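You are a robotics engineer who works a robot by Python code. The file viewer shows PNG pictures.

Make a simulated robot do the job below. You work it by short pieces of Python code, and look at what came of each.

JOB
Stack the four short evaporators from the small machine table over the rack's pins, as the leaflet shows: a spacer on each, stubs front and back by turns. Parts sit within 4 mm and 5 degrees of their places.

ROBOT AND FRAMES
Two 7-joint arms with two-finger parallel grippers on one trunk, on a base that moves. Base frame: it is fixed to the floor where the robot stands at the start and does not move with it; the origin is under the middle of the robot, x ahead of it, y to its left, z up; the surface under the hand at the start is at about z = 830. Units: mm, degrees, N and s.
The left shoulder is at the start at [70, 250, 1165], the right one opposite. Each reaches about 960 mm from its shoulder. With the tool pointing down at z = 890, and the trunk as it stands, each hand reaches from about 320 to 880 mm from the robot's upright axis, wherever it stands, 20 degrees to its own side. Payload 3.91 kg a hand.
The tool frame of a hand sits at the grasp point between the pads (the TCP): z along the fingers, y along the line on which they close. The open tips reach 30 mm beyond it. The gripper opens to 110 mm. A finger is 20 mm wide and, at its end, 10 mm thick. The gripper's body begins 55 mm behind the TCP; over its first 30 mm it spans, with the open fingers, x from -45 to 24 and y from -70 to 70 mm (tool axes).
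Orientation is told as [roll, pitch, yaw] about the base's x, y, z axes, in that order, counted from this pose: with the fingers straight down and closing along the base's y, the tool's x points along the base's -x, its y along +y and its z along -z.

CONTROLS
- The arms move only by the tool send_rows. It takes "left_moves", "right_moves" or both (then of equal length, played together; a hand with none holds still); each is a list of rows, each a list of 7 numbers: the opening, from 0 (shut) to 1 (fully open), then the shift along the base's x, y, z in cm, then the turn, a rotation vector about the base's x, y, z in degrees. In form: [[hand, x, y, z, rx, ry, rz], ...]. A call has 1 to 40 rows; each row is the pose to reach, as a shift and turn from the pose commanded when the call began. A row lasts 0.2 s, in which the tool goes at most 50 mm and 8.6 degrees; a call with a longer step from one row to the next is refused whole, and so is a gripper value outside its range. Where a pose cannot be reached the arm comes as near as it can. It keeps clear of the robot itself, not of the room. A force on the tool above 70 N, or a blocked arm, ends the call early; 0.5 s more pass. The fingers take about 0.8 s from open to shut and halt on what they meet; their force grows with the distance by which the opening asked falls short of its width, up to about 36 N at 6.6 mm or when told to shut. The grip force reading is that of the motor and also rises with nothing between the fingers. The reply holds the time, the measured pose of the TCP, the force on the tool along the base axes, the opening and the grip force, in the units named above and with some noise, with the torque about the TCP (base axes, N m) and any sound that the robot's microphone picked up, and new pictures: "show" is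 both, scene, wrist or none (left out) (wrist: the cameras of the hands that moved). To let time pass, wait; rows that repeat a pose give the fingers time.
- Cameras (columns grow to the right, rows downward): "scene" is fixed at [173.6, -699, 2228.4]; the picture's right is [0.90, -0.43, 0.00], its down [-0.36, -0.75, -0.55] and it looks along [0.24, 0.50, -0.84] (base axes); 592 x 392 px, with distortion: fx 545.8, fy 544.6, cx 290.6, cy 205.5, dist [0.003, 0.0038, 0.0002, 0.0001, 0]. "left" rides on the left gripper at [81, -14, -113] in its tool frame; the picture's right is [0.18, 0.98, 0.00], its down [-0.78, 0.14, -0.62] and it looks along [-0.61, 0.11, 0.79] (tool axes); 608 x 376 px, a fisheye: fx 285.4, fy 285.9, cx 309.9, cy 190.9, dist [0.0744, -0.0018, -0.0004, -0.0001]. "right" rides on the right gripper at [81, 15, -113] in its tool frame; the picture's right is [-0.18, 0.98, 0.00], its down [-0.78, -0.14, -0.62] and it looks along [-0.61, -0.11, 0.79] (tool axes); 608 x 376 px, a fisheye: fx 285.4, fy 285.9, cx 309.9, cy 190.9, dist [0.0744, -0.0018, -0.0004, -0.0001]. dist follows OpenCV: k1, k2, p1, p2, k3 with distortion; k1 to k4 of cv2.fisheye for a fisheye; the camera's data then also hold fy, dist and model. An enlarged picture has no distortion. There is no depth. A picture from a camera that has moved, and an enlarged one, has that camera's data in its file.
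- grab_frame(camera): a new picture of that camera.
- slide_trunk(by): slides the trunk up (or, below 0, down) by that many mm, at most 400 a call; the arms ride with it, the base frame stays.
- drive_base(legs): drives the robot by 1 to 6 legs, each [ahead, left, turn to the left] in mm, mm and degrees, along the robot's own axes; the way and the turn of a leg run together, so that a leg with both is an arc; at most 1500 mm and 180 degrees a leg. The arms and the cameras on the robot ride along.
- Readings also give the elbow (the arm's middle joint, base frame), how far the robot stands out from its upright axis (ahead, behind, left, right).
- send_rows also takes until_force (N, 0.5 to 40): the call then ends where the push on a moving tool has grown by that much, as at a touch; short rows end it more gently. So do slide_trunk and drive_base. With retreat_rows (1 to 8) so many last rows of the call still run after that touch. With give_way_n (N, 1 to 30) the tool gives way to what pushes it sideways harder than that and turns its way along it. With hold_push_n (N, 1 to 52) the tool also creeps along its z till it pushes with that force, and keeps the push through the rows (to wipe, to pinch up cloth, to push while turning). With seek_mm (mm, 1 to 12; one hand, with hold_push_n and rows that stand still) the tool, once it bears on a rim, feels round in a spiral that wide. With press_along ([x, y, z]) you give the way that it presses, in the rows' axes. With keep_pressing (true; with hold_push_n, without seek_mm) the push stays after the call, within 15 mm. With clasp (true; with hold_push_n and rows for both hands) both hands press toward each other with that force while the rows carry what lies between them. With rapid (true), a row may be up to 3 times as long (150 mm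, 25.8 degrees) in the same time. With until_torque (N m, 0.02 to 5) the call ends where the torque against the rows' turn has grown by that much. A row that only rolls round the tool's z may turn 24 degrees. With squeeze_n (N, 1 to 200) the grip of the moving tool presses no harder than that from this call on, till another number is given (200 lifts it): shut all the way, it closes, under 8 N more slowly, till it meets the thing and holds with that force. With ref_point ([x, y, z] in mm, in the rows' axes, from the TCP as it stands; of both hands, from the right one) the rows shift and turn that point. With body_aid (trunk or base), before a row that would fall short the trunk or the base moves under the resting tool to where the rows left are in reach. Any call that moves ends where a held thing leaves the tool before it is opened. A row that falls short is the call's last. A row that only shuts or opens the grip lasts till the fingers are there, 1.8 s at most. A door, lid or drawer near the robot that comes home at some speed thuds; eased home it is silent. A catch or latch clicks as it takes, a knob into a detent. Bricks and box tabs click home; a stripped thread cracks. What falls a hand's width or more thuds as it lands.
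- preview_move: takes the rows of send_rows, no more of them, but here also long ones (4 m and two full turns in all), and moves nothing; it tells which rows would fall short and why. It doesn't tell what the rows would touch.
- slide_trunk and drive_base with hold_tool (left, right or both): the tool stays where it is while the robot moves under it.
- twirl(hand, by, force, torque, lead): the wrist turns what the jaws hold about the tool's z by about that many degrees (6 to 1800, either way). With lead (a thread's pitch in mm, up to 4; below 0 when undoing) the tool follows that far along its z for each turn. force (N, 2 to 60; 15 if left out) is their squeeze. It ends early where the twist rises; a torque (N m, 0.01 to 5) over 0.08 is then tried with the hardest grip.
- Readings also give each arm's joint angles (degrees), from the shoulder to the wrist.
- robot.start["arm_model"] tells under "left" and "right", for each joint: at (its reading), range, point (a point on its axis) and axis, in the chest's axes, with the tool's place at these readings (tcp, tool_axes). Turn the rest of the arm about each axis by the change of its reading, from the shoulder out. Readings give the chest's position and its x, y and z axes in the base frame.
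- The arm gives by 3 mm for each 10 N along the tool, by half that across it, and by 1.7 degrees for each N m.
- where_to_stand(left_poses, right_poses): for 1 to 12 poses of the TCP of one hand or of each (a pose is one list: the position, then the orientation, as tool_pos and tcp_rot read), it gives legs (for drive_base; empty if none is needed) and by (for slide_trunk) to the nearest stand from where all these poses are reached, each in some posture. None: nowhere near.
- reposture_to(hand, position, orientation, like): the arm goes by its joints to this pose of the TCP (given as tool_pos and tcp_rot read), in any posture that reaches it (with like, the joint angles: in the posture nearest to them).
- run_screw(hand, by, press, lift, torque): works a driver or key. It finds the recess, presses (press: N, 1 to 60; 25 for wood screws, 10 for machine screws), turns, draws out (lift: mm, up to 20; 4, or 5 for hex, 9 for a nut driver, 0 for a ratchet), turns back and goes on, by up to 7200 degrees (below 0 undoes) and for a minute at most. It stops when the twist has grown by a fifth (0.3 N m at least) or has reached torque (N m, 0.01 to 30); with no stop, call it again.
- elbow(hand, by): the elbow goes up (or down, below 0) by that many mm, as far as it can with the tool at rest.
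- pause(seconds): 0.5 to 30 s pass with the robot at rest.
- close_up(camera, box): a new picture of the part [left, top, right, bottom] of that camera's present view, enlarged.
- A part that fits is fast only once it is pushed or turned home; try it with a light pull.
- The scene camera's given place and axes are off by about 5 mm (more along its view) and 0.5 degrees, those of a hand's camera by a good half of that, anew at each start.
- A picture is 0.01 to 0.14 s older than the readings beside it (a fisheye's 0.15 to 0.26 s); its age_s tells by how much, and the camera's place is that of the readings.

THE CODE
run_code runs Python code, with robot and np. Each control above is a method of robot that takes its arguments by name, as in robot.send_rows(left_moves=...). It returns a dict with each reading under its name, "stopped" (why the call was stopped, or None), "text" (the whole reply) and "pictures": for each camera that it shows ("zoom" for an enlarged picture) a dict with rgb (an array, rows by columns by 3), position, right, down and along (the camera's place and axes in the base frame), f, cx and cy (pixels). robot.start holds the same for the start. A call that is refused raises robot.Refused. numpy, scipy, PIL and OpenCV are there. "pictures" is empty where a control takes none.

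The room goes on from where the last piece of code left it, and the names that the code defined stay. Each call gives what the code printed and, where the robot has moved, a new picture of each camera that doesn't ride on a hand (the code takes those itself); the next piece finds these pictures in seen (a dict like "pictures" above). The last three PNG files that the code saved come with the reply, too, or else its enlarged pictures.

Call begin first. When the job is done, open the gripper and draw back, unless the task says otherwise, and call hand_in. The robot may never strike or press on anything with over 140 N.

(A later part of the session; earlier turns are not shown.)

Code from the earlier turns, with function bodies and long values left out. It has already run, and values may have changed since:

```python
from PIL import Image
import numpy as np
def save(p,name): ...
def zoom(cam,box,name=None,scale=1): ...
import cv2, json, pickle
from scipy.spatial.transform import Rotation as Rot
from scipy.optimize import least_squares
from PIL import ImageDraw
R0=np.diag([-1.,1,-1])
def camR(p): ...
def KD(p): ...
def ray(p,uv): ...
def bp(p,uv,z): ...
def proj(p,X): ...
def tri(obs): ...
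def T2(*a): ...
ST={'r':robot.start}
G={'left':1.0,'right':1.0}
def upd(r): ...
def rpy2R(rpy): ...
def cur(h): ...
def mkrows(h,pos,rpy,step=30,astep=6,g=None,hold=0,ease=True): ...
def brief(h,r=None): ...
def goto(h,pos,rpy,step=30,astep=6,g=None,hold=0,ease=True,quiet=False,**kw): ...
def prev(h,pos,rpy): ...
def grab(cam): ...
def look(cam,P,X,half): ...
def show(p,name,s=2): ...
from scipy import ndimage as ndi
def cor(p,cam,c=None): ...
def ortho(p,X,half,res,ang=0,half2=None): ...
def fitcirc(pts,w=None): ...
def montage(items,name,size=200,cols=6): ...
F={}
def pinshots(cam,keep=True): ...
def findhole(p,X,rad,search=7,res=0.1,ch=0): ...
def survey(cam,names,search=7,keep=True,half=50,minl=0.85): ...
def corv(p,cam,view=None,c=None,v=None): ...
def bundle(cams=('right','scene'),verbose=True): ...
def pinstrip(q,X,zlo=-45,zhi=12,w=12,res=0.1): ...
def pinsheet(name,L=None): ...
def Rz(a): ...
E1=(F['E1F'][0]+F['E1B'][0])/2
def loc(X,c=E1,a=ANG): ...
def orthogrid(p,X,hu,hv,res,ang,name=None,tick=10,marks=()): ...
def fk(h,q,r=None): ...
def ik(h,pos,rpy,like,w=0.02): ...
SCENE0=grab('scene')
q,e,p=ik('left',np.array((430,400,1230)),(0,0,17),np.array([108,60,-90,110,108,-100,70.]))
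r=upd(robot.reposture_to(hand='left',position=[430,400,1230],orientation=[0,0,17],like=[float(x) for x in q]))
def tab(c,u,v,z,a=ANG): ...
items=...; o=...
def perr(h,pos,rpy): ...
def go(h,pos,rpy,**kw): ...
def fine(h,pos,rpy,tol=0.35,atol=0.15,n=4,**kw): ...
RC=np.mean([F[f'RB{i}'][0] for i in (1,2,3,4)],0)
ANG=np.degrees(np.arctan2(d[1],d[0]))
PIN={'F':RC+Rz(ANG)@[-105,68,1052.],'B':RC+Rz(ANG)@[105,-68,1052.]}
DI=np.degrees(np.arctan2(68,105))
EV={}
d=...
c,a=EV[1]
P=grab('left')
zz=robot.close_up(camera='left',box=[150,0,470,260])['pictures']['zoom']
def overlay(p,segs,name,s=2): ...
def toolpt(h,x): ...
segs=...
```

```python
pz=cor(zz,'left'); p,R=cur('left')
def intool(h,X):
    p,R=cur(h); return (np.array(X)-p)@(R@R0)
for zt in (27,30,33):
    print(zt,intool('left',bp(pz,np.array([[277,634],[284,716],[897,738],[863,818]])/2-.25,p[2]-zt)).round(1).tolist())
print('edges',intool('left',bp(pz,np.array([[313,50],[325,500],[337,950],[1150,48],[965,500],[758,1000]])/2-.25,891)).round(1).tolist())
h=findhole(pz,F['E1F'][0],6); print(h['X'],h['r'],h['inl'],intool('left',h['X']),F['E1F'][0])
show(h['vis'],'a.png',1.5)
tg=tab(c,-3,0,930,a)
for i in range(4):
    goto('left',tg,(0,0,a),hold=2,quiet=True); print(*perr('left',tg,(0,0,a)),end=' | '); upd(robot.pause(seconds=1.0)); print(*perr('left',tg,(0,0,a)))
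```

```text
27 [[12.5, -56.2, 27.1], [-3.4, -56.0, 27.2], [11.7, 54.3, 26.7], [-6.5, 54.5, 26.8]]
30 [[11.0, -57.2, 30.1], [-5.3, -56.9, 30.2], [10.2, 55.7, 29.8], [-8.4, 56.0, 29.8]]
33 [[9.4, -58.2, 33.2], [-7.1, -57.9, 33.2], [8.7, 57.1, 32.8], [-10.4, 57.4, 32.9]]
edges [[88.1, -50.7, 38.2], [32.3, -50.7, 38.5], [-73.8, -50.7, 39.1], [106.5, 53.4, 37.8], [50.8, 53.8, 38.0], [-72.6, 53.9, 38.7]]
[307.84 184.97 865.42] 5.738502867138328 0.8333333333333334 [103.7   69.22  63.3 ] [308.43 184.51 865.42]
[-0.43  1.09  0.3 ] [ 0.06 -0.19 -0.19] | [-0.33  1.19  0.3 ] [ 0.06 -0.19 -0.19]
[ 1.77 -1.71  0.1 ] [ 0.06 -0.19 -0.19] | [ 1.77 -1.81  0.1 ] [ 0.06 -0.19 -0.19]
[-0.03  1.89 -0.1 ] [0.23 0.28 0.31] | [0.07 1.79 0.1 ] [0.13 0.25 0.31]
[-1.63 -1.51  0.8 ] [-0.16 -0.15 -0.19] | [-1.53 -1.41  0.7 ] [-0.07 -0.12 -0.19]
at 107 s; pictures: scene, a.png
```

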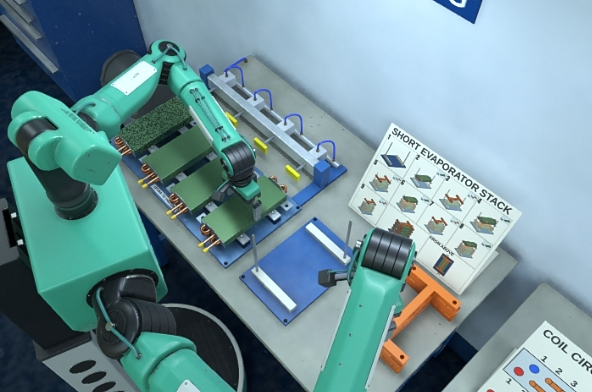

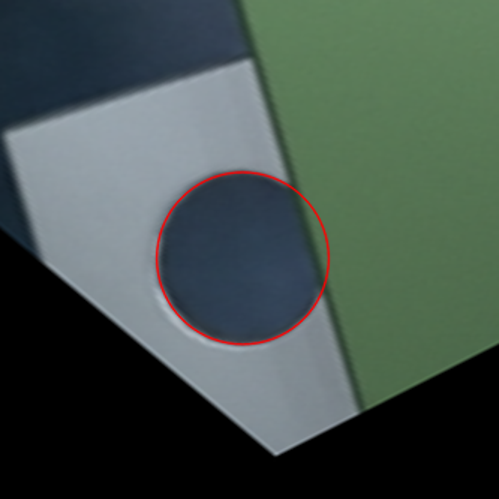

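```python
def nudge(h,dp=(0,0,0),dr=(0,0,0),hold=2,**kw):
    return upd(robot.send_rows(**{h+'_moves':[[G[h]]+list(np.array(dp,float)/10)+list(np.array(dr,float))]*(1+hold)},**kw))
def fine(h,pos,rpy,tol=0.4,atol=0.25,n=7,gain=0.4,verbose=False):
    for i in range(n):
        dp,dr=perr(h,pos,rpy)
        if verbose: print('  ',dp,dr)
        if np.abs(dp[:2]).max()<tol and abs(dp[2])<1 and np.abs(dr).max()<atol: break
        assert np.linalg.norm(dp)<8
        r=nudge(h,dp*gain,dr*gain)
        if r['stopped']: print(r['stopped']); break
    print('fine',i,*perr(h,pos,rpy),'F',ST['r'][h+'_wrist_force'])
def toolortho(h,p,zt,xs,ys):
    pp,R=cur(h); RT=R@R0
    W=pp+np.stack(np.broadcast_arrays(xs[:,None],ys[None,:],zt),-1)@RT.T
    uv=proj(p,W.reshape(-1,3)).reshape(W.shape[:2]+(2,)).astype(np.float32)
    return cv2.remap(p['rgb'],uv[...,0],uv[...,1],cv2.INTER_CUBIC)
def body(h='left',ztop=None,zt=None,name=None):
    zz=robot.close_up(camera=h,box=[150,0,470,260])['pictures']['zoom']; pz=cor(zz,h)
    if zt is None: zt=cur(h)[0][2]-ztop
    xs=np.arange(125,-70,-0.25); ys=np.arange(-80,80,0.2)
    im=toolortho(h,pz,zt,xs,ys); f=im.astype(np.float32)+8
    gr=ndi.gaussian_filter((f[...,1]-f[...,2])/(f.sum(2)),(4,1.5)); d=np.gradient(gr,axis=1); L=[]
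    for s in(-1,1):
        m=np.where(np.abs(ys-s*52)<6)[0]; rows=np.where((xs<85)&(xs>-50)&(np.abs(xs-2)>18))[0]
        e=ys[m][(-s*d[np.ix_(rows,m)]).argmax(1)]
        q=least_squares(lambda q:q[0]+q[1]*xs[rows]-e,[np.median(e),0],loss='cauchy',f_scale=0.2); L.append(q.x)
        for x in range(0,len(xs),12): im[x,int(np.clip(round((q.x[0]+q.x[1]*xs[x]+80)/0.2),0,len(ys)-1))]=(255,0,0)
    L=np.array(L); out=dict(y=L[:,0].mean(),w=L[1,0]-L[0,0],yaw=np.degrees(L[:,1].mean()),conv=np.degrees(L[1,1]-L[0,1]),pz=pz)
    if name: show(im,name,1)
    print({k:round(float(v),2) for k,v in out.items() if k!='pz'}); return out
YF={'left':-0.6}
tg=tab(c,-3,1.5,926,a)
go('left',tg,(0,0,a),hold=2); fine('left',tg,(0,0,a),verbose=True); upd(robot.pause(seconds=0.5))
b=body(ztop=891,name='a.png')
```

```text
left t 108.0 pos [424.5, 151.8, 926.5] rot [-0.1, -0.1, 16.7] F [-0.9, 0.0, 0.3] T [0.01, 0.0, -0.04] w 110.1 gf 0.0 | J [73.3, 43.9, -96.6, 124.9, 69.2, -82.1, 99.9] elb [359.9, 514.1, 1173.8] 
   [ 1.03 -1.08 -0.5 ] [0.07 0.12 0.31]
   [ 0.93 -0.88 -0.8 ] [ 0.1   0.03 -0.19]
   [ 0.83 -0.68 -0.1 ] [ 0.1   0.03 -0.19]
   [-1.17  1.82 -0.8 ] [ 0.1   0.03 -0.19]
   [-0.47  0.32  0.7 ] [0.   0.   0.31]
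   [ 1.23 -0.18  0.2 ] [0.   0.   0.31]
   [-0.37  0.22  0.  ] [-0.41 -0.02  0.01]
fine 6 [-0.37  0.32  0.5 ] [-0.32  0.01 -0.09] F [0.1, 0.0, 0.2]
{'y': -0.88, 'w': 105.32, 'yaw': 0.27, 'conv': 0.31}
at 114 s; pictures: scene, a.png
```

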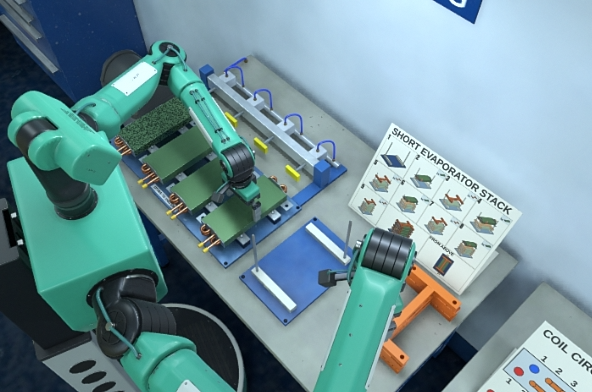

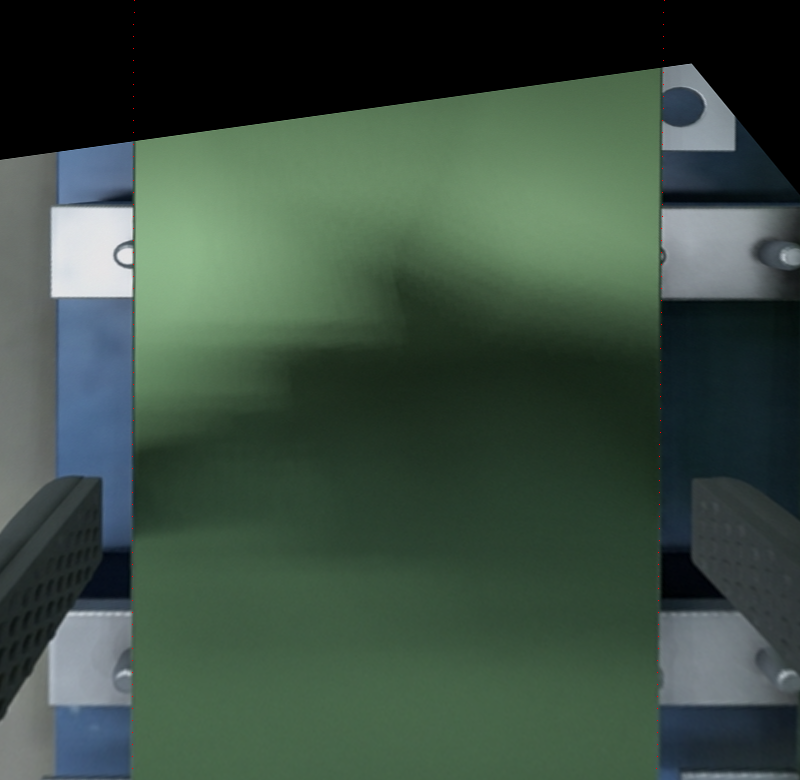

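```python
tg=tab(c,-3,1.0,886,a)
r=goto('left',tg,(0,0,a),step=5,hold=2,until_force=6)
upd(robot.pause(seconds=0.5)); print(perr('left',tg,(0,0,a)))
b=body(ztop=891,name='a.png')
zz=look('scene',cor(SCENE0,'scene'),E1,45); show(zz,'b.png',2)
```

```text
left t 116.5 pos [424.5, 149.5, 885.7] rot [-0.3, -0.2, 17.0] F [-0.3, 0.6, -0.1] T [0.0, 0.02, -0.02] w 110.1 gf 0.0 | J [69.3, 43.0, -98.3, 122.0, 64.6, -79.3, 99.5] elb [353.5, 510.5, 1155.2] 
(array([1.18, 0.75, 0.2 ]), array([0.23, 0.28, 0.01]))
{'y': 0.5, 'w': 104.76, 'yaw': 0.12, 'conv': 0.5}
at 117 s; pictures: scene, a.png, b.png
```

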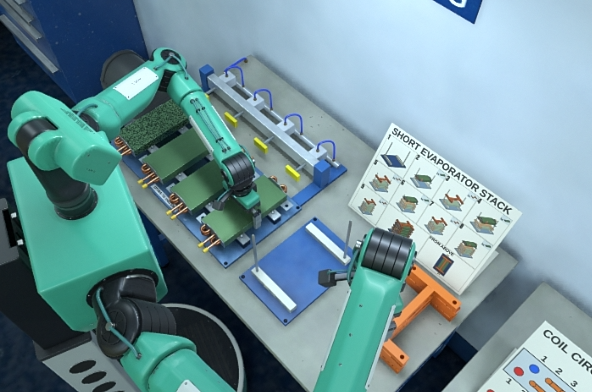

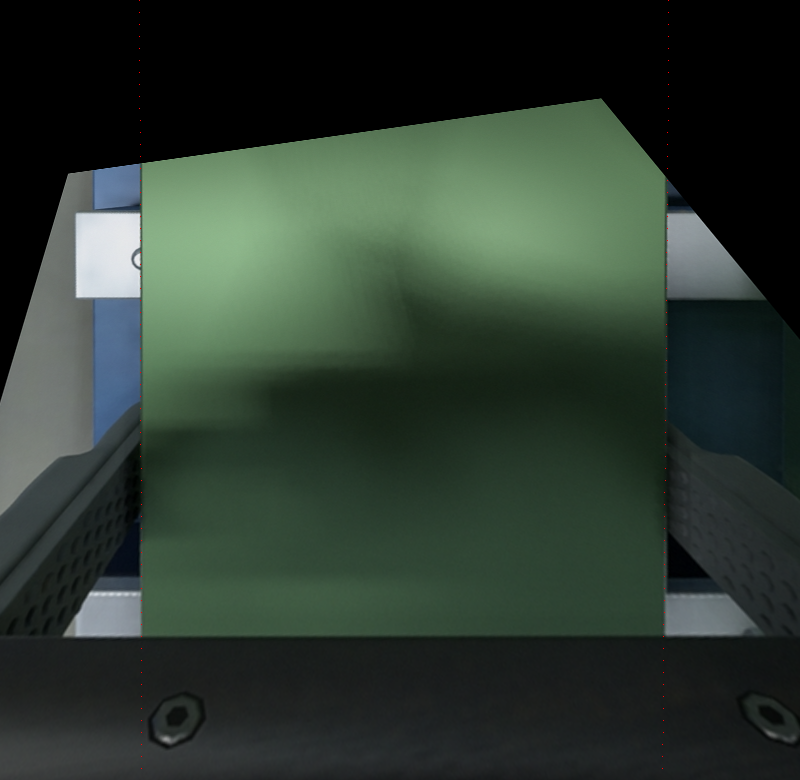

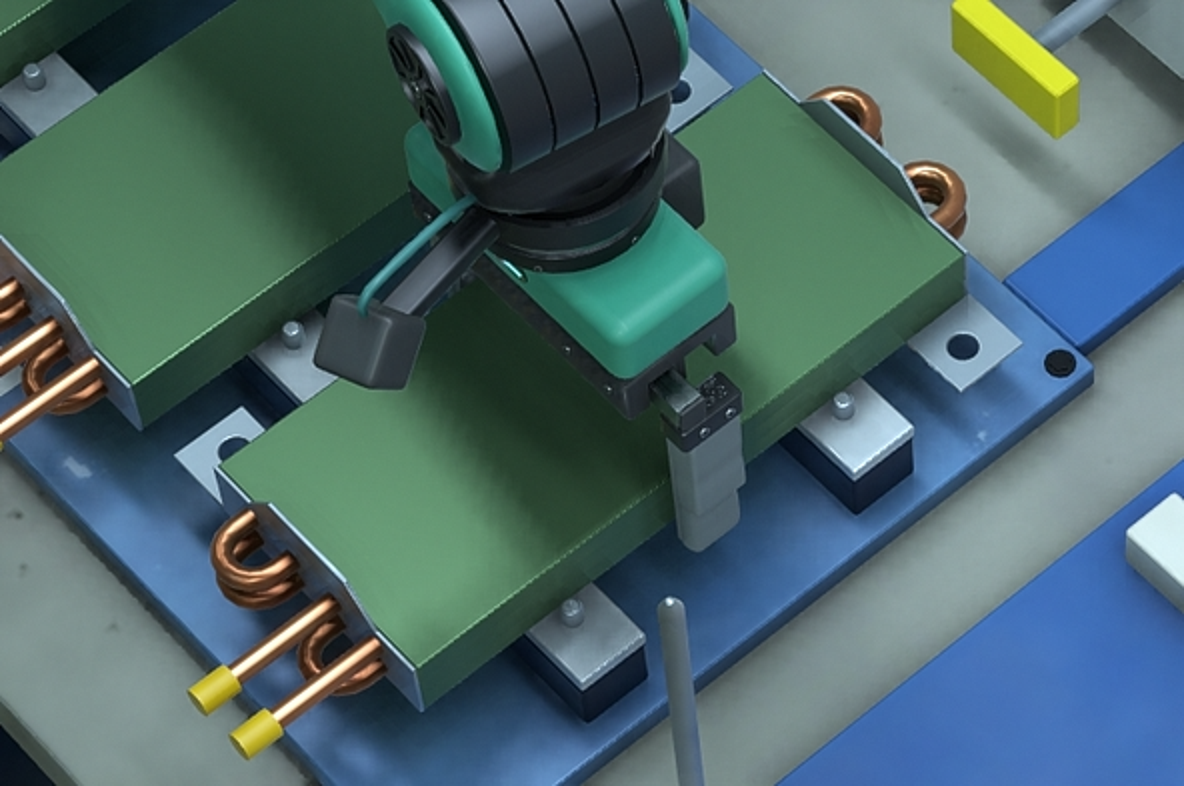

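```python
def grip(h,g,n=5,**kw):
    G[h]=g; r=upd(robot.send_rows(**{h+'_moves':[[g,0,0,0,0,0,0]]*n},**kw)); brief(h); return r
def meanFT(h,n=3):
    Fs=[];Ts=[]
    for i in range(n):
        r=upd(robot.pause(seconds=0.5)); Fs.append(r[h+'_mean force']); Ts.append(r[h+'_ft_torque'])
    return np.mean(Fs,0),np.mean(Ts,0)
grip('left',0.0,squeeze_n=28); print(meanFT('left',2))
pg,Rg=cur('left'); b=body(ztop=891)
it,o=survey('scene',['E1B'],keep=False); print(o['E1B']['X'],F['E1B'][0])
goto('left',pg+[0,0,25],(0,0,a),step=5,hold=2,until_force=20); print(meanFT('left'))
b=body(zt=pg[2]-891)
zz=look('scene',cor(SCENE0,'scene'),E1,45); show(zz,'b.png',2)
```

```text
left t 118.8 pos [424.5, 149.2, 886.2] rot [-0.1, 0.0, 17.1] F [0.0, -0.3, 1.9] T [0.22, 0.13, -0.01] w 105.9 gf 26.5 | J [69.3, 42.9, -98.2, 122.0, 64.8, -79.4, 99.5] elb [356.7, 508.4, 1152.4] 
(array([-0.31,  0.49,  2.06]), array([-0.04,  0.12, -0.05]))
{'y': -0.97, 'w': 105.79, 'yaw': 0.04, 'conv': 0.18}
[549.4  114.99 865.64] [549.25 115.82 865.64]
left t 121.8 pos [425.7, 149.4, 911.3] rot [-0.1, 0.2, 17.0] F [0.2, 1.1, -3.4] T [-0.01, -0.01, -0.01] w 105.9 gf 26.7 | J [71.9, 43.4, -97.4, 123.7, 67.7, -81.0, 99.9] elb [357.0, 511.6, 1165.1] 
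(array([-0.07, -0.04, -2.91]), array([ 0.01,  0.01, -0.01]))
{'y': -0.57, 'w': 104.34, 'yaw': 0.09, 'conv': 0.02}
at 123 s; pictures: scene, b.png
```

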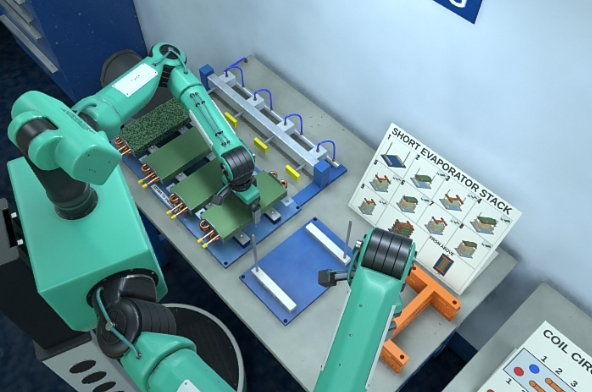

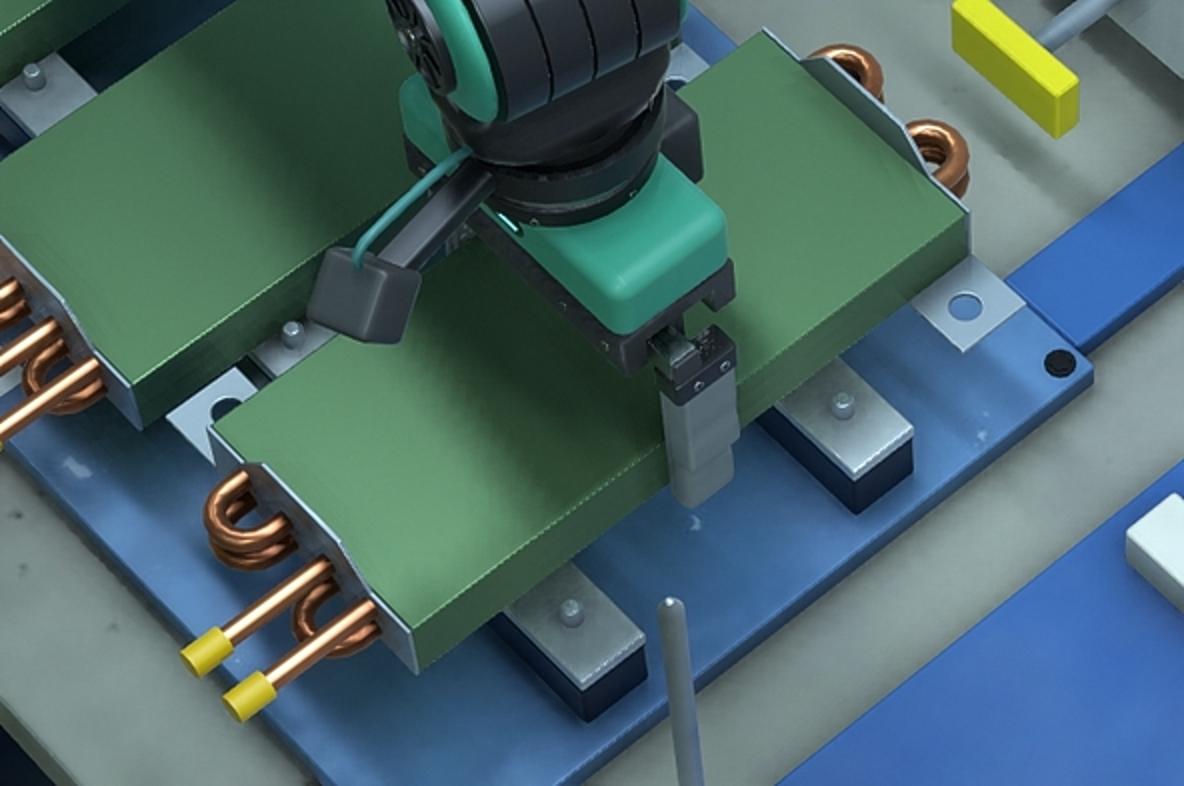

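```python
go('left',(pg[0],pg[1],1125),(0,0,a),step=25)
go('right',(540,-370,1230),(0,0,12))
tg=tab(RC,-4.4,0.6,1125); go('left',tg,(0,0,ANG),step=20)
tg[2]=1084; go('left',tg,(0,0,ANG),step=10,hold=2); fine('left',tg,(0,0,ANG)); upd(robot.pause(seconds=0.5))
def hover(z,rad=5.8,cams=('scene','right'),names=('F','B'),search=5,name='a.png',off=None):
    items=[];res={}
    for cam in cams:
        P=cor(grab(cam),cam)
        for n in names:
            X=np.array([PIN[n][0],PIN[n][1],z]); 
            if off is not None: X[:2]+=off
            zz=look(cam,P,X,30 if cam=='scene' else 45)
            if zz is None: continue
            pz=cor(zz,cam); h=findhole(pz,X,rad,search); res[cam,n]=(pz,h)
            e=(h['X']-PIN[n])@Rz(ANG); print(cam,n,'hole-pin u,v',e[:2],'r %.2f inl %.2f'%(h['r'],h['inl']))
            items.append((f'{cam} {n}',h['vis'])); uv=proj(pz,X)[0]; k=int(pz['f']/np.linalg.norm(X-pz['position'])*32)
            items.append((f'{cam} {n} raw',cv2.getRectSubPix(zz['rgb'],(2*k,2*k),(float(uv[0]),float(uv[1])))))
    for n in names:
        L=[(res[c_,n][0],res[c_,n][1]['uv']) for c_ in cams if (c_,n) in res and res[c_,n][1]['inl']>0.55]
        if len(L)>1:
            X,e=tri(L); print('tri',n,((X-PIN[n])@Rz(ANG))[:2],'z',X[2].round(2),e)
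    montage(items,name,330,4); return res
res=hover(cur('left')[0][2]-20.6)
```

```text
left t 125.9 pos [424.2, 149.2, 1124.7] rot [0.2, -0.2, 17.0] F [-0.6, 0.5, -3.3] T [-0.02, 0.02, 0.01] w 105.9 gf 26.6 | J [91.5, 44.1, -81.9, 129.2, 96.3, -96.6, 102.5] elb [369.7, 514.4, 1274.4] 
right t 128.2 pos [541.0, -366.8, 1228.6] rot [-0.2, 0.3, 11.8] F [0.2, 0.5, 0.2] T [0.04, -0.03, -0.02] w 110.3 gf 0.2 | J [112.5, 62.7, -94.9, 104.3, -76.2, 102.2, -149.3] elb [256.4, -597.2, 1340.3] 
left t 131.6 pos [501.3, -73.1, 1125.2] rot [-0.2, -0.2, 17.0] F [-0.4, 0.0, -2.4] T [-0.01, 0.02, 0.05] w 105.9 gf 26.8 | J [92.0, 9.6, -84.3, 98.2, 92.5, -95.4, 105.8] elb [468.2, 295.9, 1281.7] 
left t 133.6 pos [500.6, -72.8, 1083.9] rot [0.1, 0.0, 17.0] F [-0.5, 0.1, -2.8] T [-0.01, 0.01, -0.01] w 105.9 gf 26.5 | J [89.1, 9.7, -87.5, 98.6, 89.3, -92.5, 105.9] elb [469.4, 296.9, 1259.8] 
fine 0 [ 0.39 -0.25  0.1 ] [-0.1  -0.03  0.03] F [-0.5, 0.1, -2.8]
scene F hole-pin u,v [-1.02 -1.12] r 5.76 inl 0.82
scene B hole-pin u,v [-1.3  -1.46] r 5.83 inl 0.93
right B hole-pin u,v [ 6.49 -1.3 ] r 5.15 inl 0.47
at 134 s; pictures: scene, a.png
```

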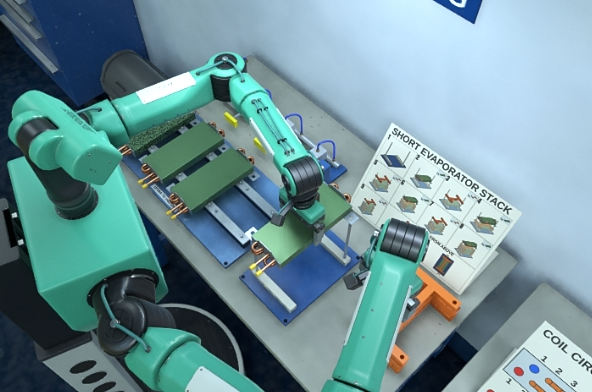

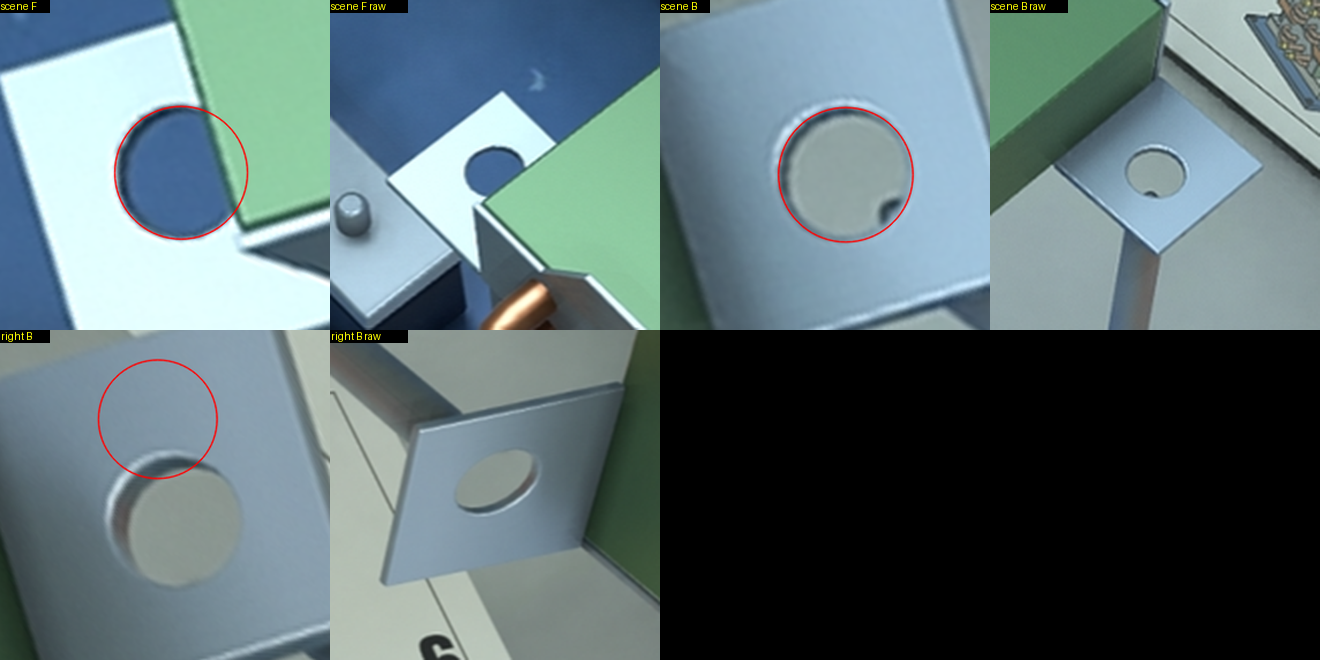

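```python
tg=tab(RC,-3.4,1.4,1058)
r=goto('left',tg,(0,0,ANG),step=3,hold=2,until_force=4); print(perr('left',tg,(0,0,ANG)),meanFT('left',2))
res=hover(cur('left')[0][2]-20.6)
```

```text
left t 136.9 pos [501.6, -72.0, 1058.0] rot [0.1, 0.0, 17.0] F [0.7, 0.1, -3.3] T [-0.04, -0.01, -0.01] w 105.9 gf 26.8 | J [87.0, 9.9, -89.0, 98.5, 87.0, -90.9, 105.6] elb [468.5, 298.4, 1243.6] 
(array([0.11, 0.01, 0.  ]), array([-0.1 , -0.03,  0.03])) (array([-0.17,  0.1 , -3.46]), array([-0.01, -0.01, -0.01]))
scene F hole-pin u,v [ 0.22 -0.51] r 5.84 inl 0.61
scene B hole-pin u,v [ 0.2  -0.74] r 5.82 inl 0.68
right B hole-pin u,v [-1.13  0.56] r 5.69 inl 0.58
tri B [-0.93 -0.46] z 1038.24 [0.92 0.92]
at 138 s; pictures: scene, a.png
```

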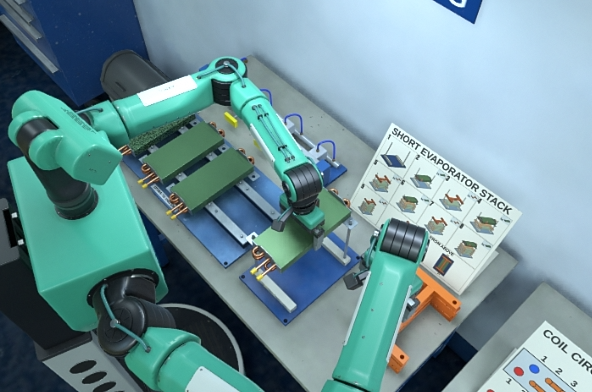

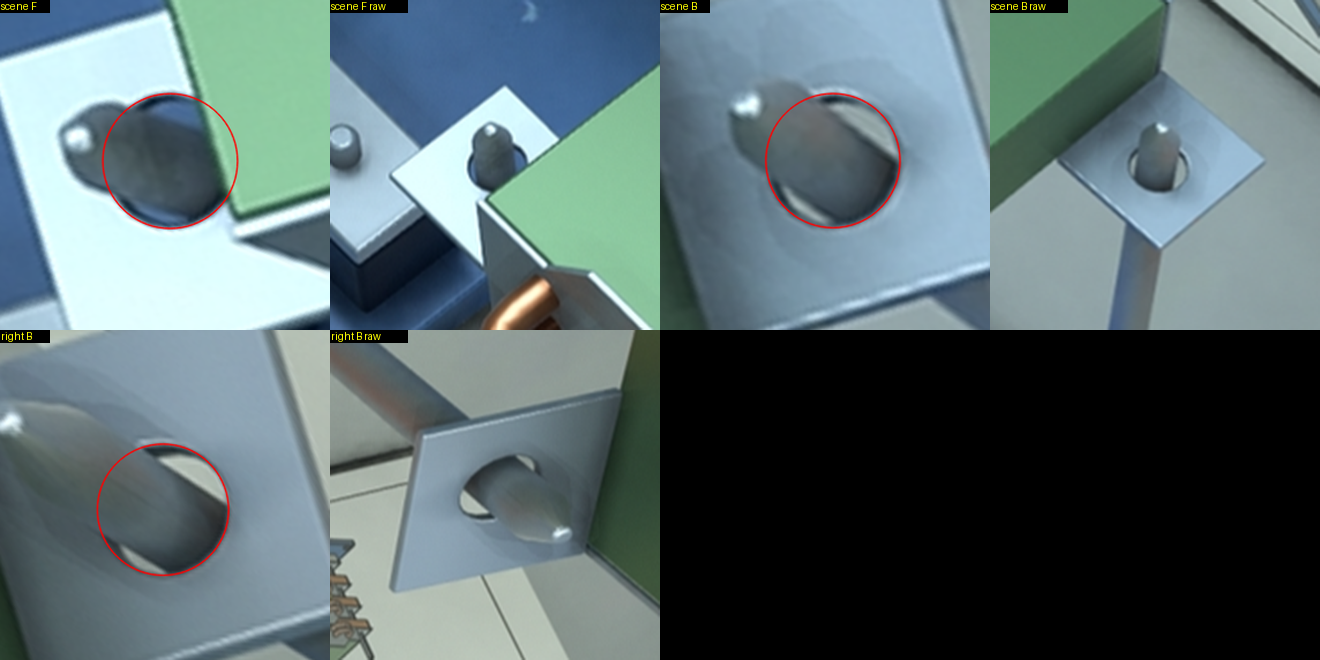

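```python
for zt in (970,885):
    tg=tab(RC,-3.5,1.7,zt)
    r=goto('left',tg,(0,0,ANG),step=5,hold=2,until_force=6); print(perr('left',tg,(0,0,ANG)),meanFT('left',1))
    res=hover(cur('left')[0][2]-20.6,cams=('scene',),name=f'h{zt}.png')
    if r['stopped']: break
```

```text
left t 142.5 pos [502.4, -71.9, 969.9] rot [0.1, 0.0, 17.1] F [-0.7, -0.5, -3.2] T [0.0, 0.0, 0.01] w 105.9 gf 26.7 | J [80.3, 9.6, -94.5, 96.4, 79.6, -85.1, 104.7] elb [465.3, 297.2, 1199.1] 
(array([-0.87,  0.17,  0.1 ]), array([-0.1 , -0.03, -0.07])) (array([-0.14,  0.02, -3.52]), array([-0.02,  0.  , -0.03]))
scene F hole-pin u,v [ 0.51 -0.3 ] r 5.88 inl 0.64
scene B hole-pin u,v [ 0.47 -0.37] r 5.84 inl 0.62
left t 147.7 pos [499.5, -72.0, 885.8] rot [0.1, 0.0, 17.1] F [0.4, -0.2, -2.8] T [0.0, 0.01, 0.0] w 105.9 gf 26.9 | J [74.6, 8.6, -99.7, 92.1, 73.8, -78.9, 103.4] elb [453.9, 289.3, 1155.1] 
(array([ 2.03,  0.27, -0.8 ]), array([-0.1 , -0.03, -0.07])) (array([ 0.08,  0.13, -2.92]), array([ 0.  ,  0.  , -0.02]))
scene F hole-pin u,v [-1.01  0.39] r 5.86 inl 0.75
scene B hole-pin u,v [-1.07  0.22] r 5.74 inl 0.83
at 148 s; pictures: scene, h970.png, h885.png
```

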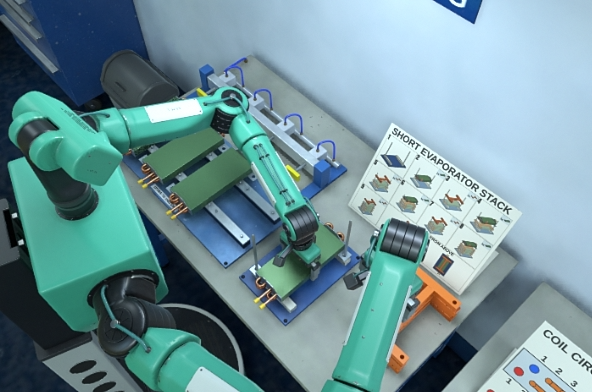

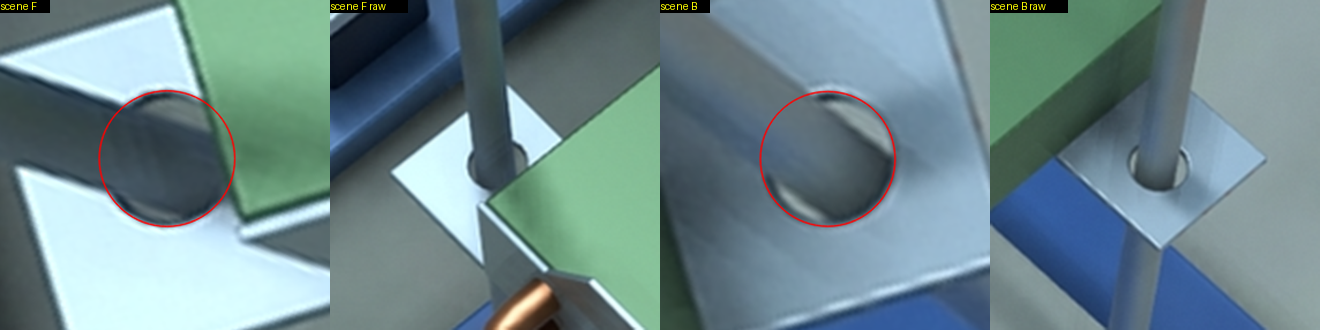

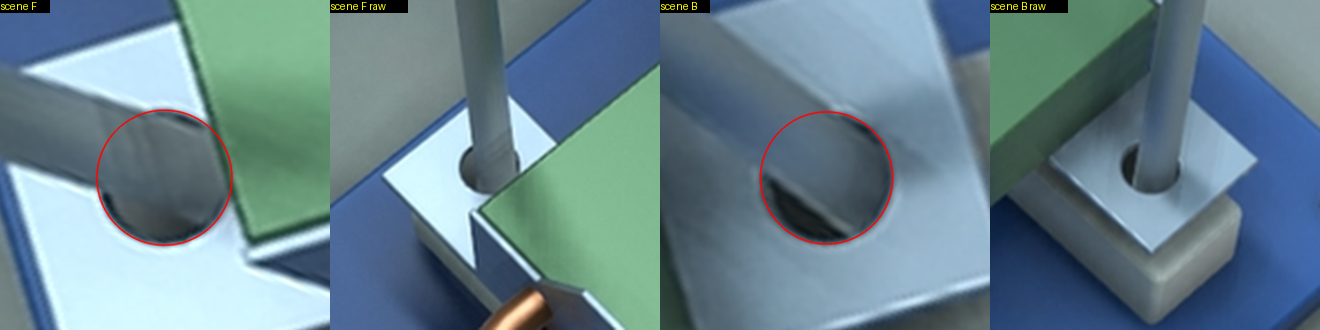

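```python
def rel(h,dp,dr=(0,0,0),step=2,hold=2,lat_first=True,**kw):
    dp=np.array(dp,float); dr=np.array(dr,float); n=max(1,int(np.ceil(np.linalg.norm(dp)/step))); rows=[]
    for k in list(range(1,n+1))+[n]*hold:
        s=k/n; sl=min(1,k/2) if lat_first else s
        rows.append([G[h],dp[0]*sl/10,dp[1]*sl/10,dp[2]*s/10]+list(dr*sl))
    assert len(rows)<=40
    r=upd(robot.send_rows(**{h+'_moves':rows},**kw)); brief(h); return r
r=rel('left',Rz(ANG)@[0.5,0,-20],step=1.2,until_force=4); print(meanFT('left',2))
res=hover(cur('left')[0][2]-20.6,cams=('scene',),name='a.png')
zz=look('scene',cor(SCENE0,'scene'),tab(RC,0,0,870),50); show(zz,'b.png',2)
```

```text
left t 151.0 pos [501.8, -72.5, 875.3] rot [0.0, 0.0, 17.0] F [0.1, -0.1, -2.1] T [-0.01, -0.07, 0.01] w 105.9 gf 26.4 | J [73.6, 8.4, -100.0, 91.0, 73.0, -78.1, 102.8] elb [452.7, 287.4, 1146.7] STOP:stopped in row 12 (left hand): the force on the tool changed by as much as was asked; the commanded pose now lies on the row's line, as far along as the tool got
(array([-0.05,  0.13, -2.91]), array([-0.02, -0.03, -0.01]))
scene F hole-pin u,v [ 0.17 -0.78] r 5.90 inl 0.79
scene B hole-pin u,v [ 0.09 -0.83] r 5.84 inl 0.85
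at 152 s; pictures: scene, a.png, b.png
```

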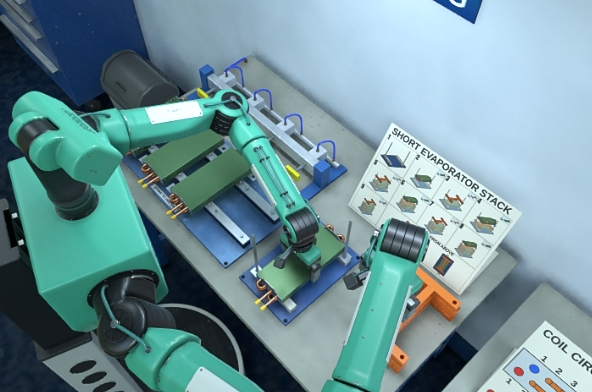

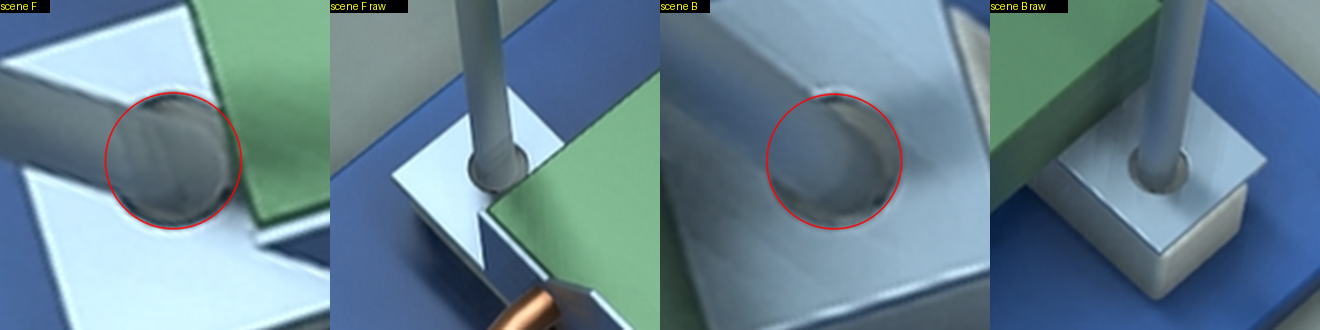

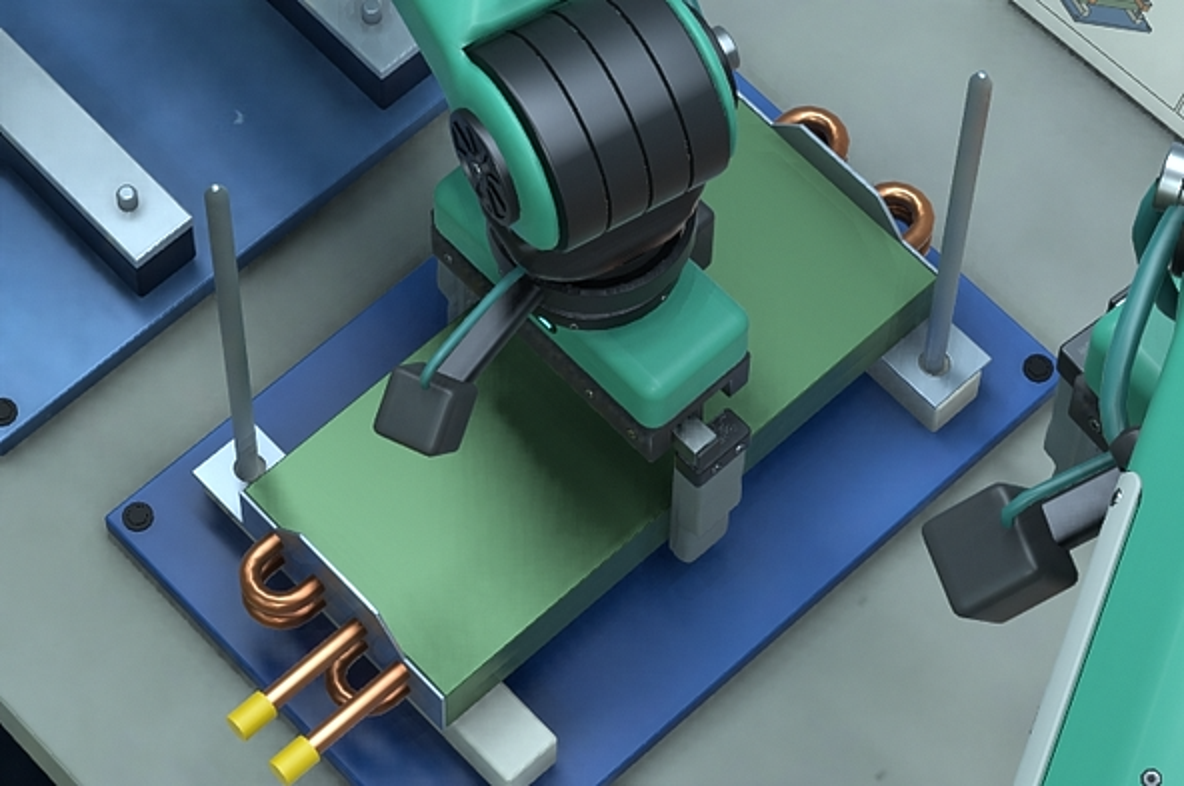

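```python
def settle(h,target=0.0,n=6,dz=0.7):
    for i in range(n):
        f,t=meanFT(h,1); print('z',cur(h)[0],f,t)
        if f[2]>target: return True
        nudge(h,(0,0,-dz),hold=1)
    return False
print(settle('left',-0.3))
```

```text
z [501.9 -72.6 875.3] [ 0.36 -0.32 -3.2 ] [ 0.   -0.03  0.01]
z [500.1 -72.2 874.2] [-0.34  0.19 -0.17] [-0.09 -0.24 -0.02]
True
at 154 s; pictures: scene
```

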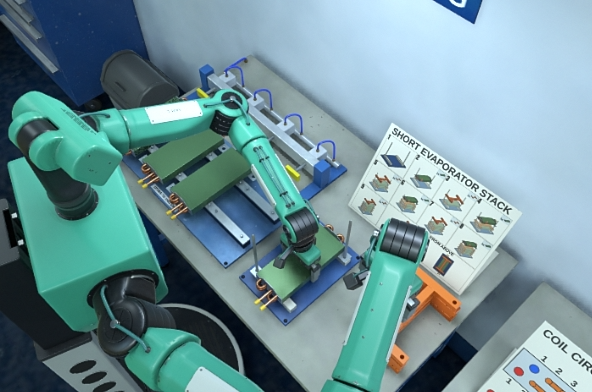

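```python
res=hover(853.3,cams=('scene',),name='a.png')
grip('left',1.0,n=4)
p,_=cur('left')
r=rel('left',(0,0,40),step=5,until_force=8)
res=hover(853.0,cams=('scene',),name='b.png')
```

```text
scene F hole-pin u,v [0.36 0.46] r 5.92 inl 0.76
scene B hole-pin u,v [0.51 0.25] r 5.86 inl 0.85
left t 154.7 pos [500.5, -72.9, 873.0] rot [-0.1, 0.0, 17.0] F [0.5, 0.3, -0.3] T [0.02, 0.0, 0.04] w 109.9 gf 0.1 | J [73.5, 8.3, -100.1, 90.9, 72.9, -78.1, 102.8] elb [450.3, 286.8, 1146.2] 
left t 156.9 pos [500.8, -71.7, 914.5] rot [-0.1, 0.0, 17.0] F [0.4, 0.1, 0.3] T [0.03, 0.01, -0.04] w 109.9 gf 0.0 | J [76.1, 9.1, -97.4, 93.8, 75.3, -81.4, 103.7] elb [456.1, 296.2, 1166.6] 
scene F hole-pin u,v [0.41 0.32] r 5.90 inl 0.78
scene B hole-pin u,v [0.64 0.16] r 5.87 inl 0.85
at 157 s; pictures: scene, a.png, b.png
```

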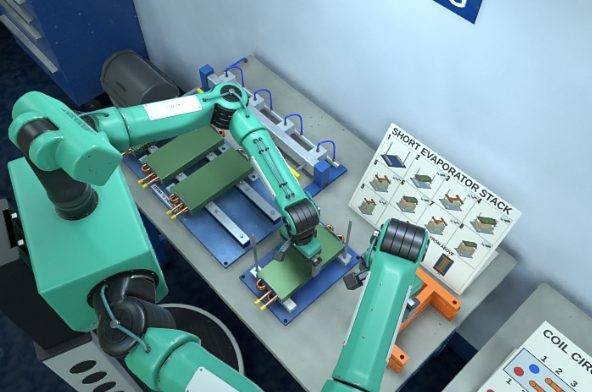

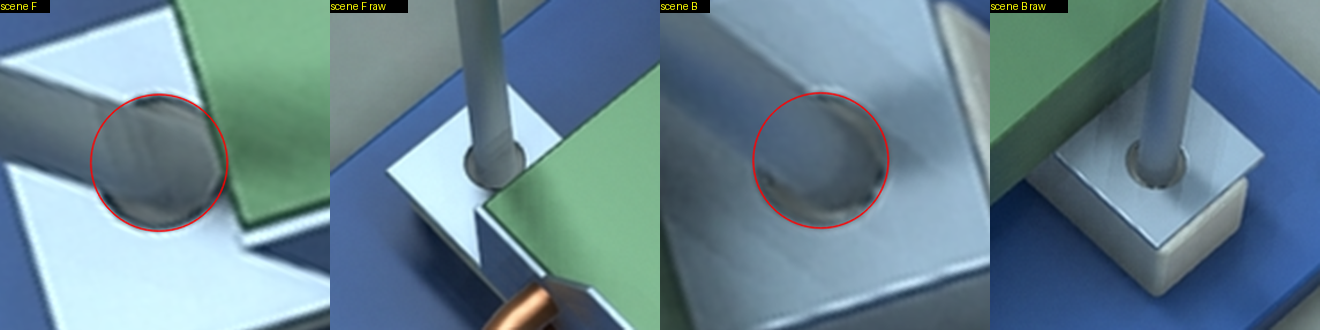

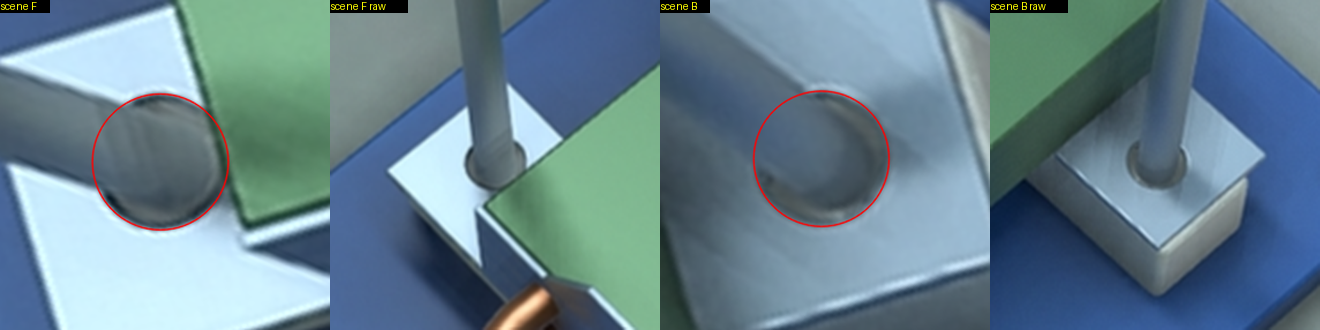

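```python
p,_=cur('left')
go('left',(p[0],p[1],1200),(0,0,ANG),step=20)
LOBS=tab(RC,-40,270,1230); print(LOBS)
go('left',LOBS,(0,0,ANG),g=0.15)
SH={'SA':(-105,68),'SB':(105,68),'SC':(-105,-68),'SD':(105,-68)}
def fit2d(P):
    A=np.array([SH[n] for n in P],float); B=np.array([P[n][:2] for n in P])
    s=least_squares(lambda q:(A@Rz(q[2])[:2,:2].T+q[:2]-B).ravel(),[*B.mean(0),17]); return s.x[:2],s.x[2],np.abs(s.fun).max()
sc,sa,e=fit2d({n:F[n][0] for n in SH}); print(sc,sa,e); ZS=901.65
go('right',tab(sc,-50,0,1130,sa),(0,0,sa),hold=2); upd(robot.pause(seconds=0.5))
it,o=survey('right',list(SH),keep=False); print({n:o[n]['X']-F[n][0] for n in o})
go('right',tab(sc,0,0,1000,sa),(0,0,sa),g=0.45,hold=2); upd(robot.pause(seconds=0.5))
it,o=survey('right',list(SH),keep=False); print({n:o[n]['X']-F[n][0] for n in o})
show(grab('right'),'a.png')
```

```text
left t 160.7 pos [500.2, -72.1, 1199.3] rot [-0.1, 0.0, 17.0] F [0.6, 0.3, -0.9] T [-0.04, 0.04, 0.02] w 109.9 gf 0.1 | J [96.3, 8.9, -78.9, 95.8, 97.3, -101.1, 105.3] elb [464.7, 292.0, 1314.8] 
[ 387.92  174.06 1230.  ]
left t 163.6 pos [387.4, 175.5, 1231.0] rot [-0.2, -0.2, 16.9] F [0.2, -0.2, 0.3] T [-0.01, 0.0, 0.0] w 16.1 gf 0.2 | J [100.1, 47.4, -72.1, 131.1, 111.9, -103.9, 104.3] elb [346.8, 530.1, 1325.1] 
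[ 683.69 -335.39] 17.6972588877817 0.12838973319492197
right t 165.5 pos [635.3, -351.8, 1128.9] rot [0.2, 0.1, 17.7] F [-0.7, -0.4, 0.0] T [0.0, 0.0, -0.01] w 110.3 gf 0.0 | J [101.1, 52.7, -98.5, 89.9, -83.2, 90.3, -161.1] elb [324.7, -558.4, 1318.3] 
{'SA': array([-0.19, -0.18,  0.  ]), 'SB': array([-0.2, -0.1,  0. ]), 'SC': array([-0.08, -0.4 ,  0.  ]), 'SD': array([-0.09, -0.19,  0.  ])}
right t 167.9 pos [683.8, -335.2, 1000.9] rot [-0.1, -0.1, 17.7] F [0.0, 0.2, 0.0] T [0.01, 0.01, 0.01] w 49.5 gf 0.1 | J [89.4, 45.1, -101.3, 79.1, -88.4, 78.2, -163.9] elb [365.9, -522.1, 1266.8] 
{}
at 168 s; pictures: scene, a.png
```

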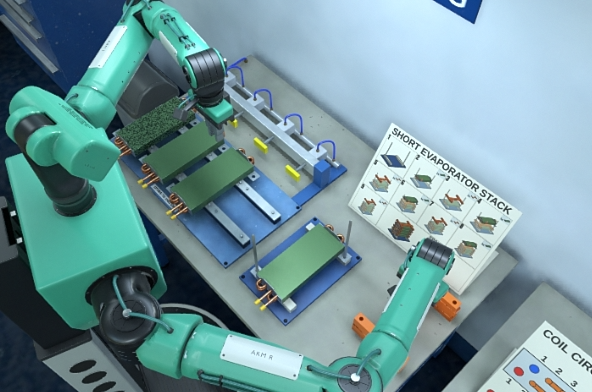

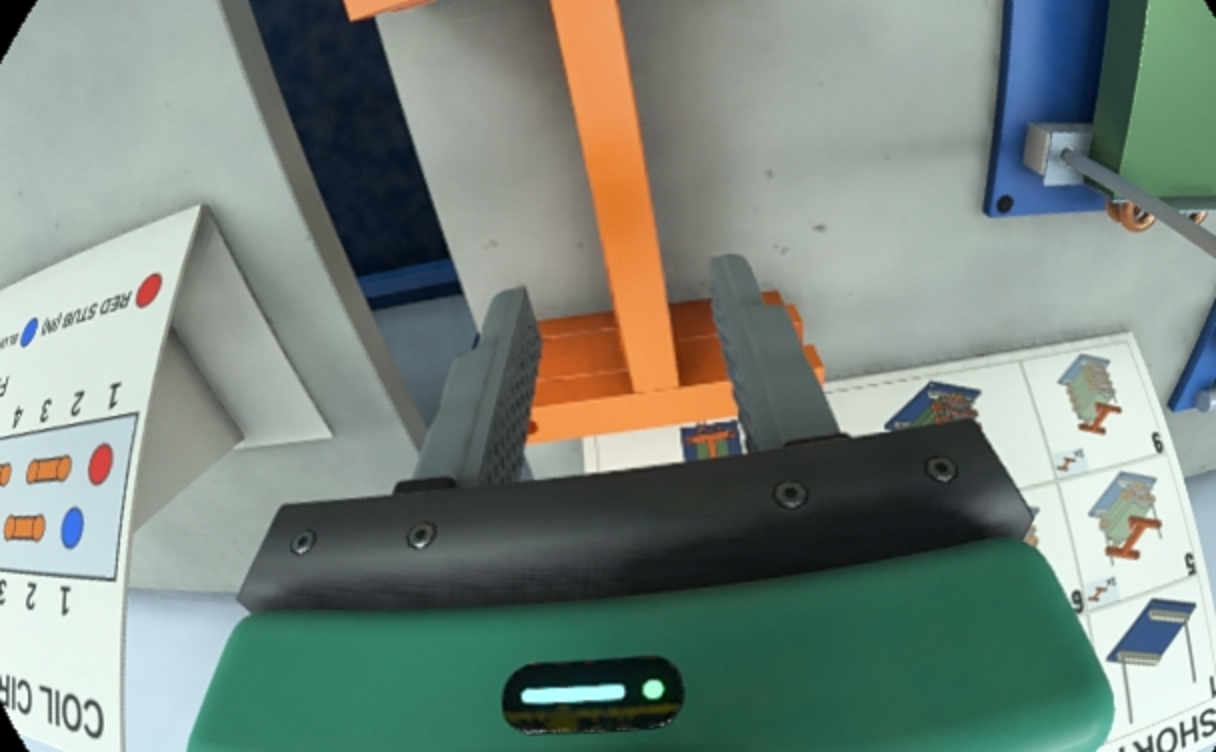

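```python
def spine(h='right',ztop=None,zt=None,name=None):
    zz=robot.close_up(camera=h,box=[150,0,470,260])['pictures']['zoom']; pz=cor(zz,h)
    if zt is None: zt=cur(h)[0][2]-ztop
    xs=np.arange(125,-70,-0.25); ys=np.arange(-80,80,0.2)
    im=toolortho(h,pz,zt,xs,ys); f=im.astype(np.float32)
    gr=ndi.gaussian_filter(f[...,0]-f[...,2]*0.8,(4,1.2)); d=np.gradient(gr,axis=1); L=[]
    for s in(-1,1):
        m=np.where(np.abs(ys-s*11)<5)[0]; rows=np.where((xs<85)&(xs>25))[0]
        e=ys[m][(-s*d[np.ix_(rows,m)]).argmax(1)]
        q=least_squares(lambda q:q[0]+q[1]*xs[rows]-e,[np.median(e),0],loss='cauchy',f_scale=0.2); L.append(q.x)
        for x in range(0,len(xs),6): im[x,int(np.clip(round((q.x[0]+q.x[1]*xs[x]+80)/0.2),0,len(ys)-1))]=(0,0,255)
    L=np.array(L); out=dict(y=L[:,0].mean(),w=L[1,0]-L[0,0],yaw=np.degrees(L[:,1].mean()),conv=np.degrees(L[1,1]-L[0,1]),pz=pz)
    if name: show(im,name,1)
    print({k:round(float(v),2) for k,v in out.items() if k!='pz'}); return out
tg=tab(sc,0,0,940,sa); go('right',tg,(0,0,sa),step=15,hold=2); s=spine(ztop=ZS)
tg[2]=ZS+15; goto('right',tg,(0,0,sa),step=4,hold=2,until_force=5); fine('right',tg,(0,0,sa),n=4,tol=0.6); upd(robot.pause(seconds=0.5))
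s=spine(ztop=ZS,name='a.png'); show(s['pz'],'b.png',1.5)
```

```text
right t 170.3 pos [683.3, -334.8, 939.8] rot [-0.1, -0.1, 17.7] F [0.3, -0.4, 0.4] T [-0.01, -0.01, 0.01] w 49.5 gf 0.0 | J [84.2, 43.7, -102.0, 76.3, -90.6, 73.1, -164.5] elb [372.7, -511.2, 1239.2] 
{'y': 0.86, 'w': 21.73, 'yaw': 0.05, 'conv': 0.1}
right t 172.5 pos [683.8, -335.1, 915.8] rot [0.4, 0.3, 17.7] F [0.0, 0.6, -0.4] T [0.0, 0.01, -0.02] w 49.5 gf 0.1 | J [82.0, 42.6, -102.1, 74.1, -90.7, 71.6, -165.5] elb [373.5, -503.9, 1224.8] 
fine 3 [-0.51 -0.09 -0.15] [ 0.  0. -0.] F [0.0, -0.2, 0.1]
{'y': -0.1, 'w': 21.79, 'yaw': 0.0, 'conv': 0.01}
at 175 s; pictures: scene, a.png, b.png
```

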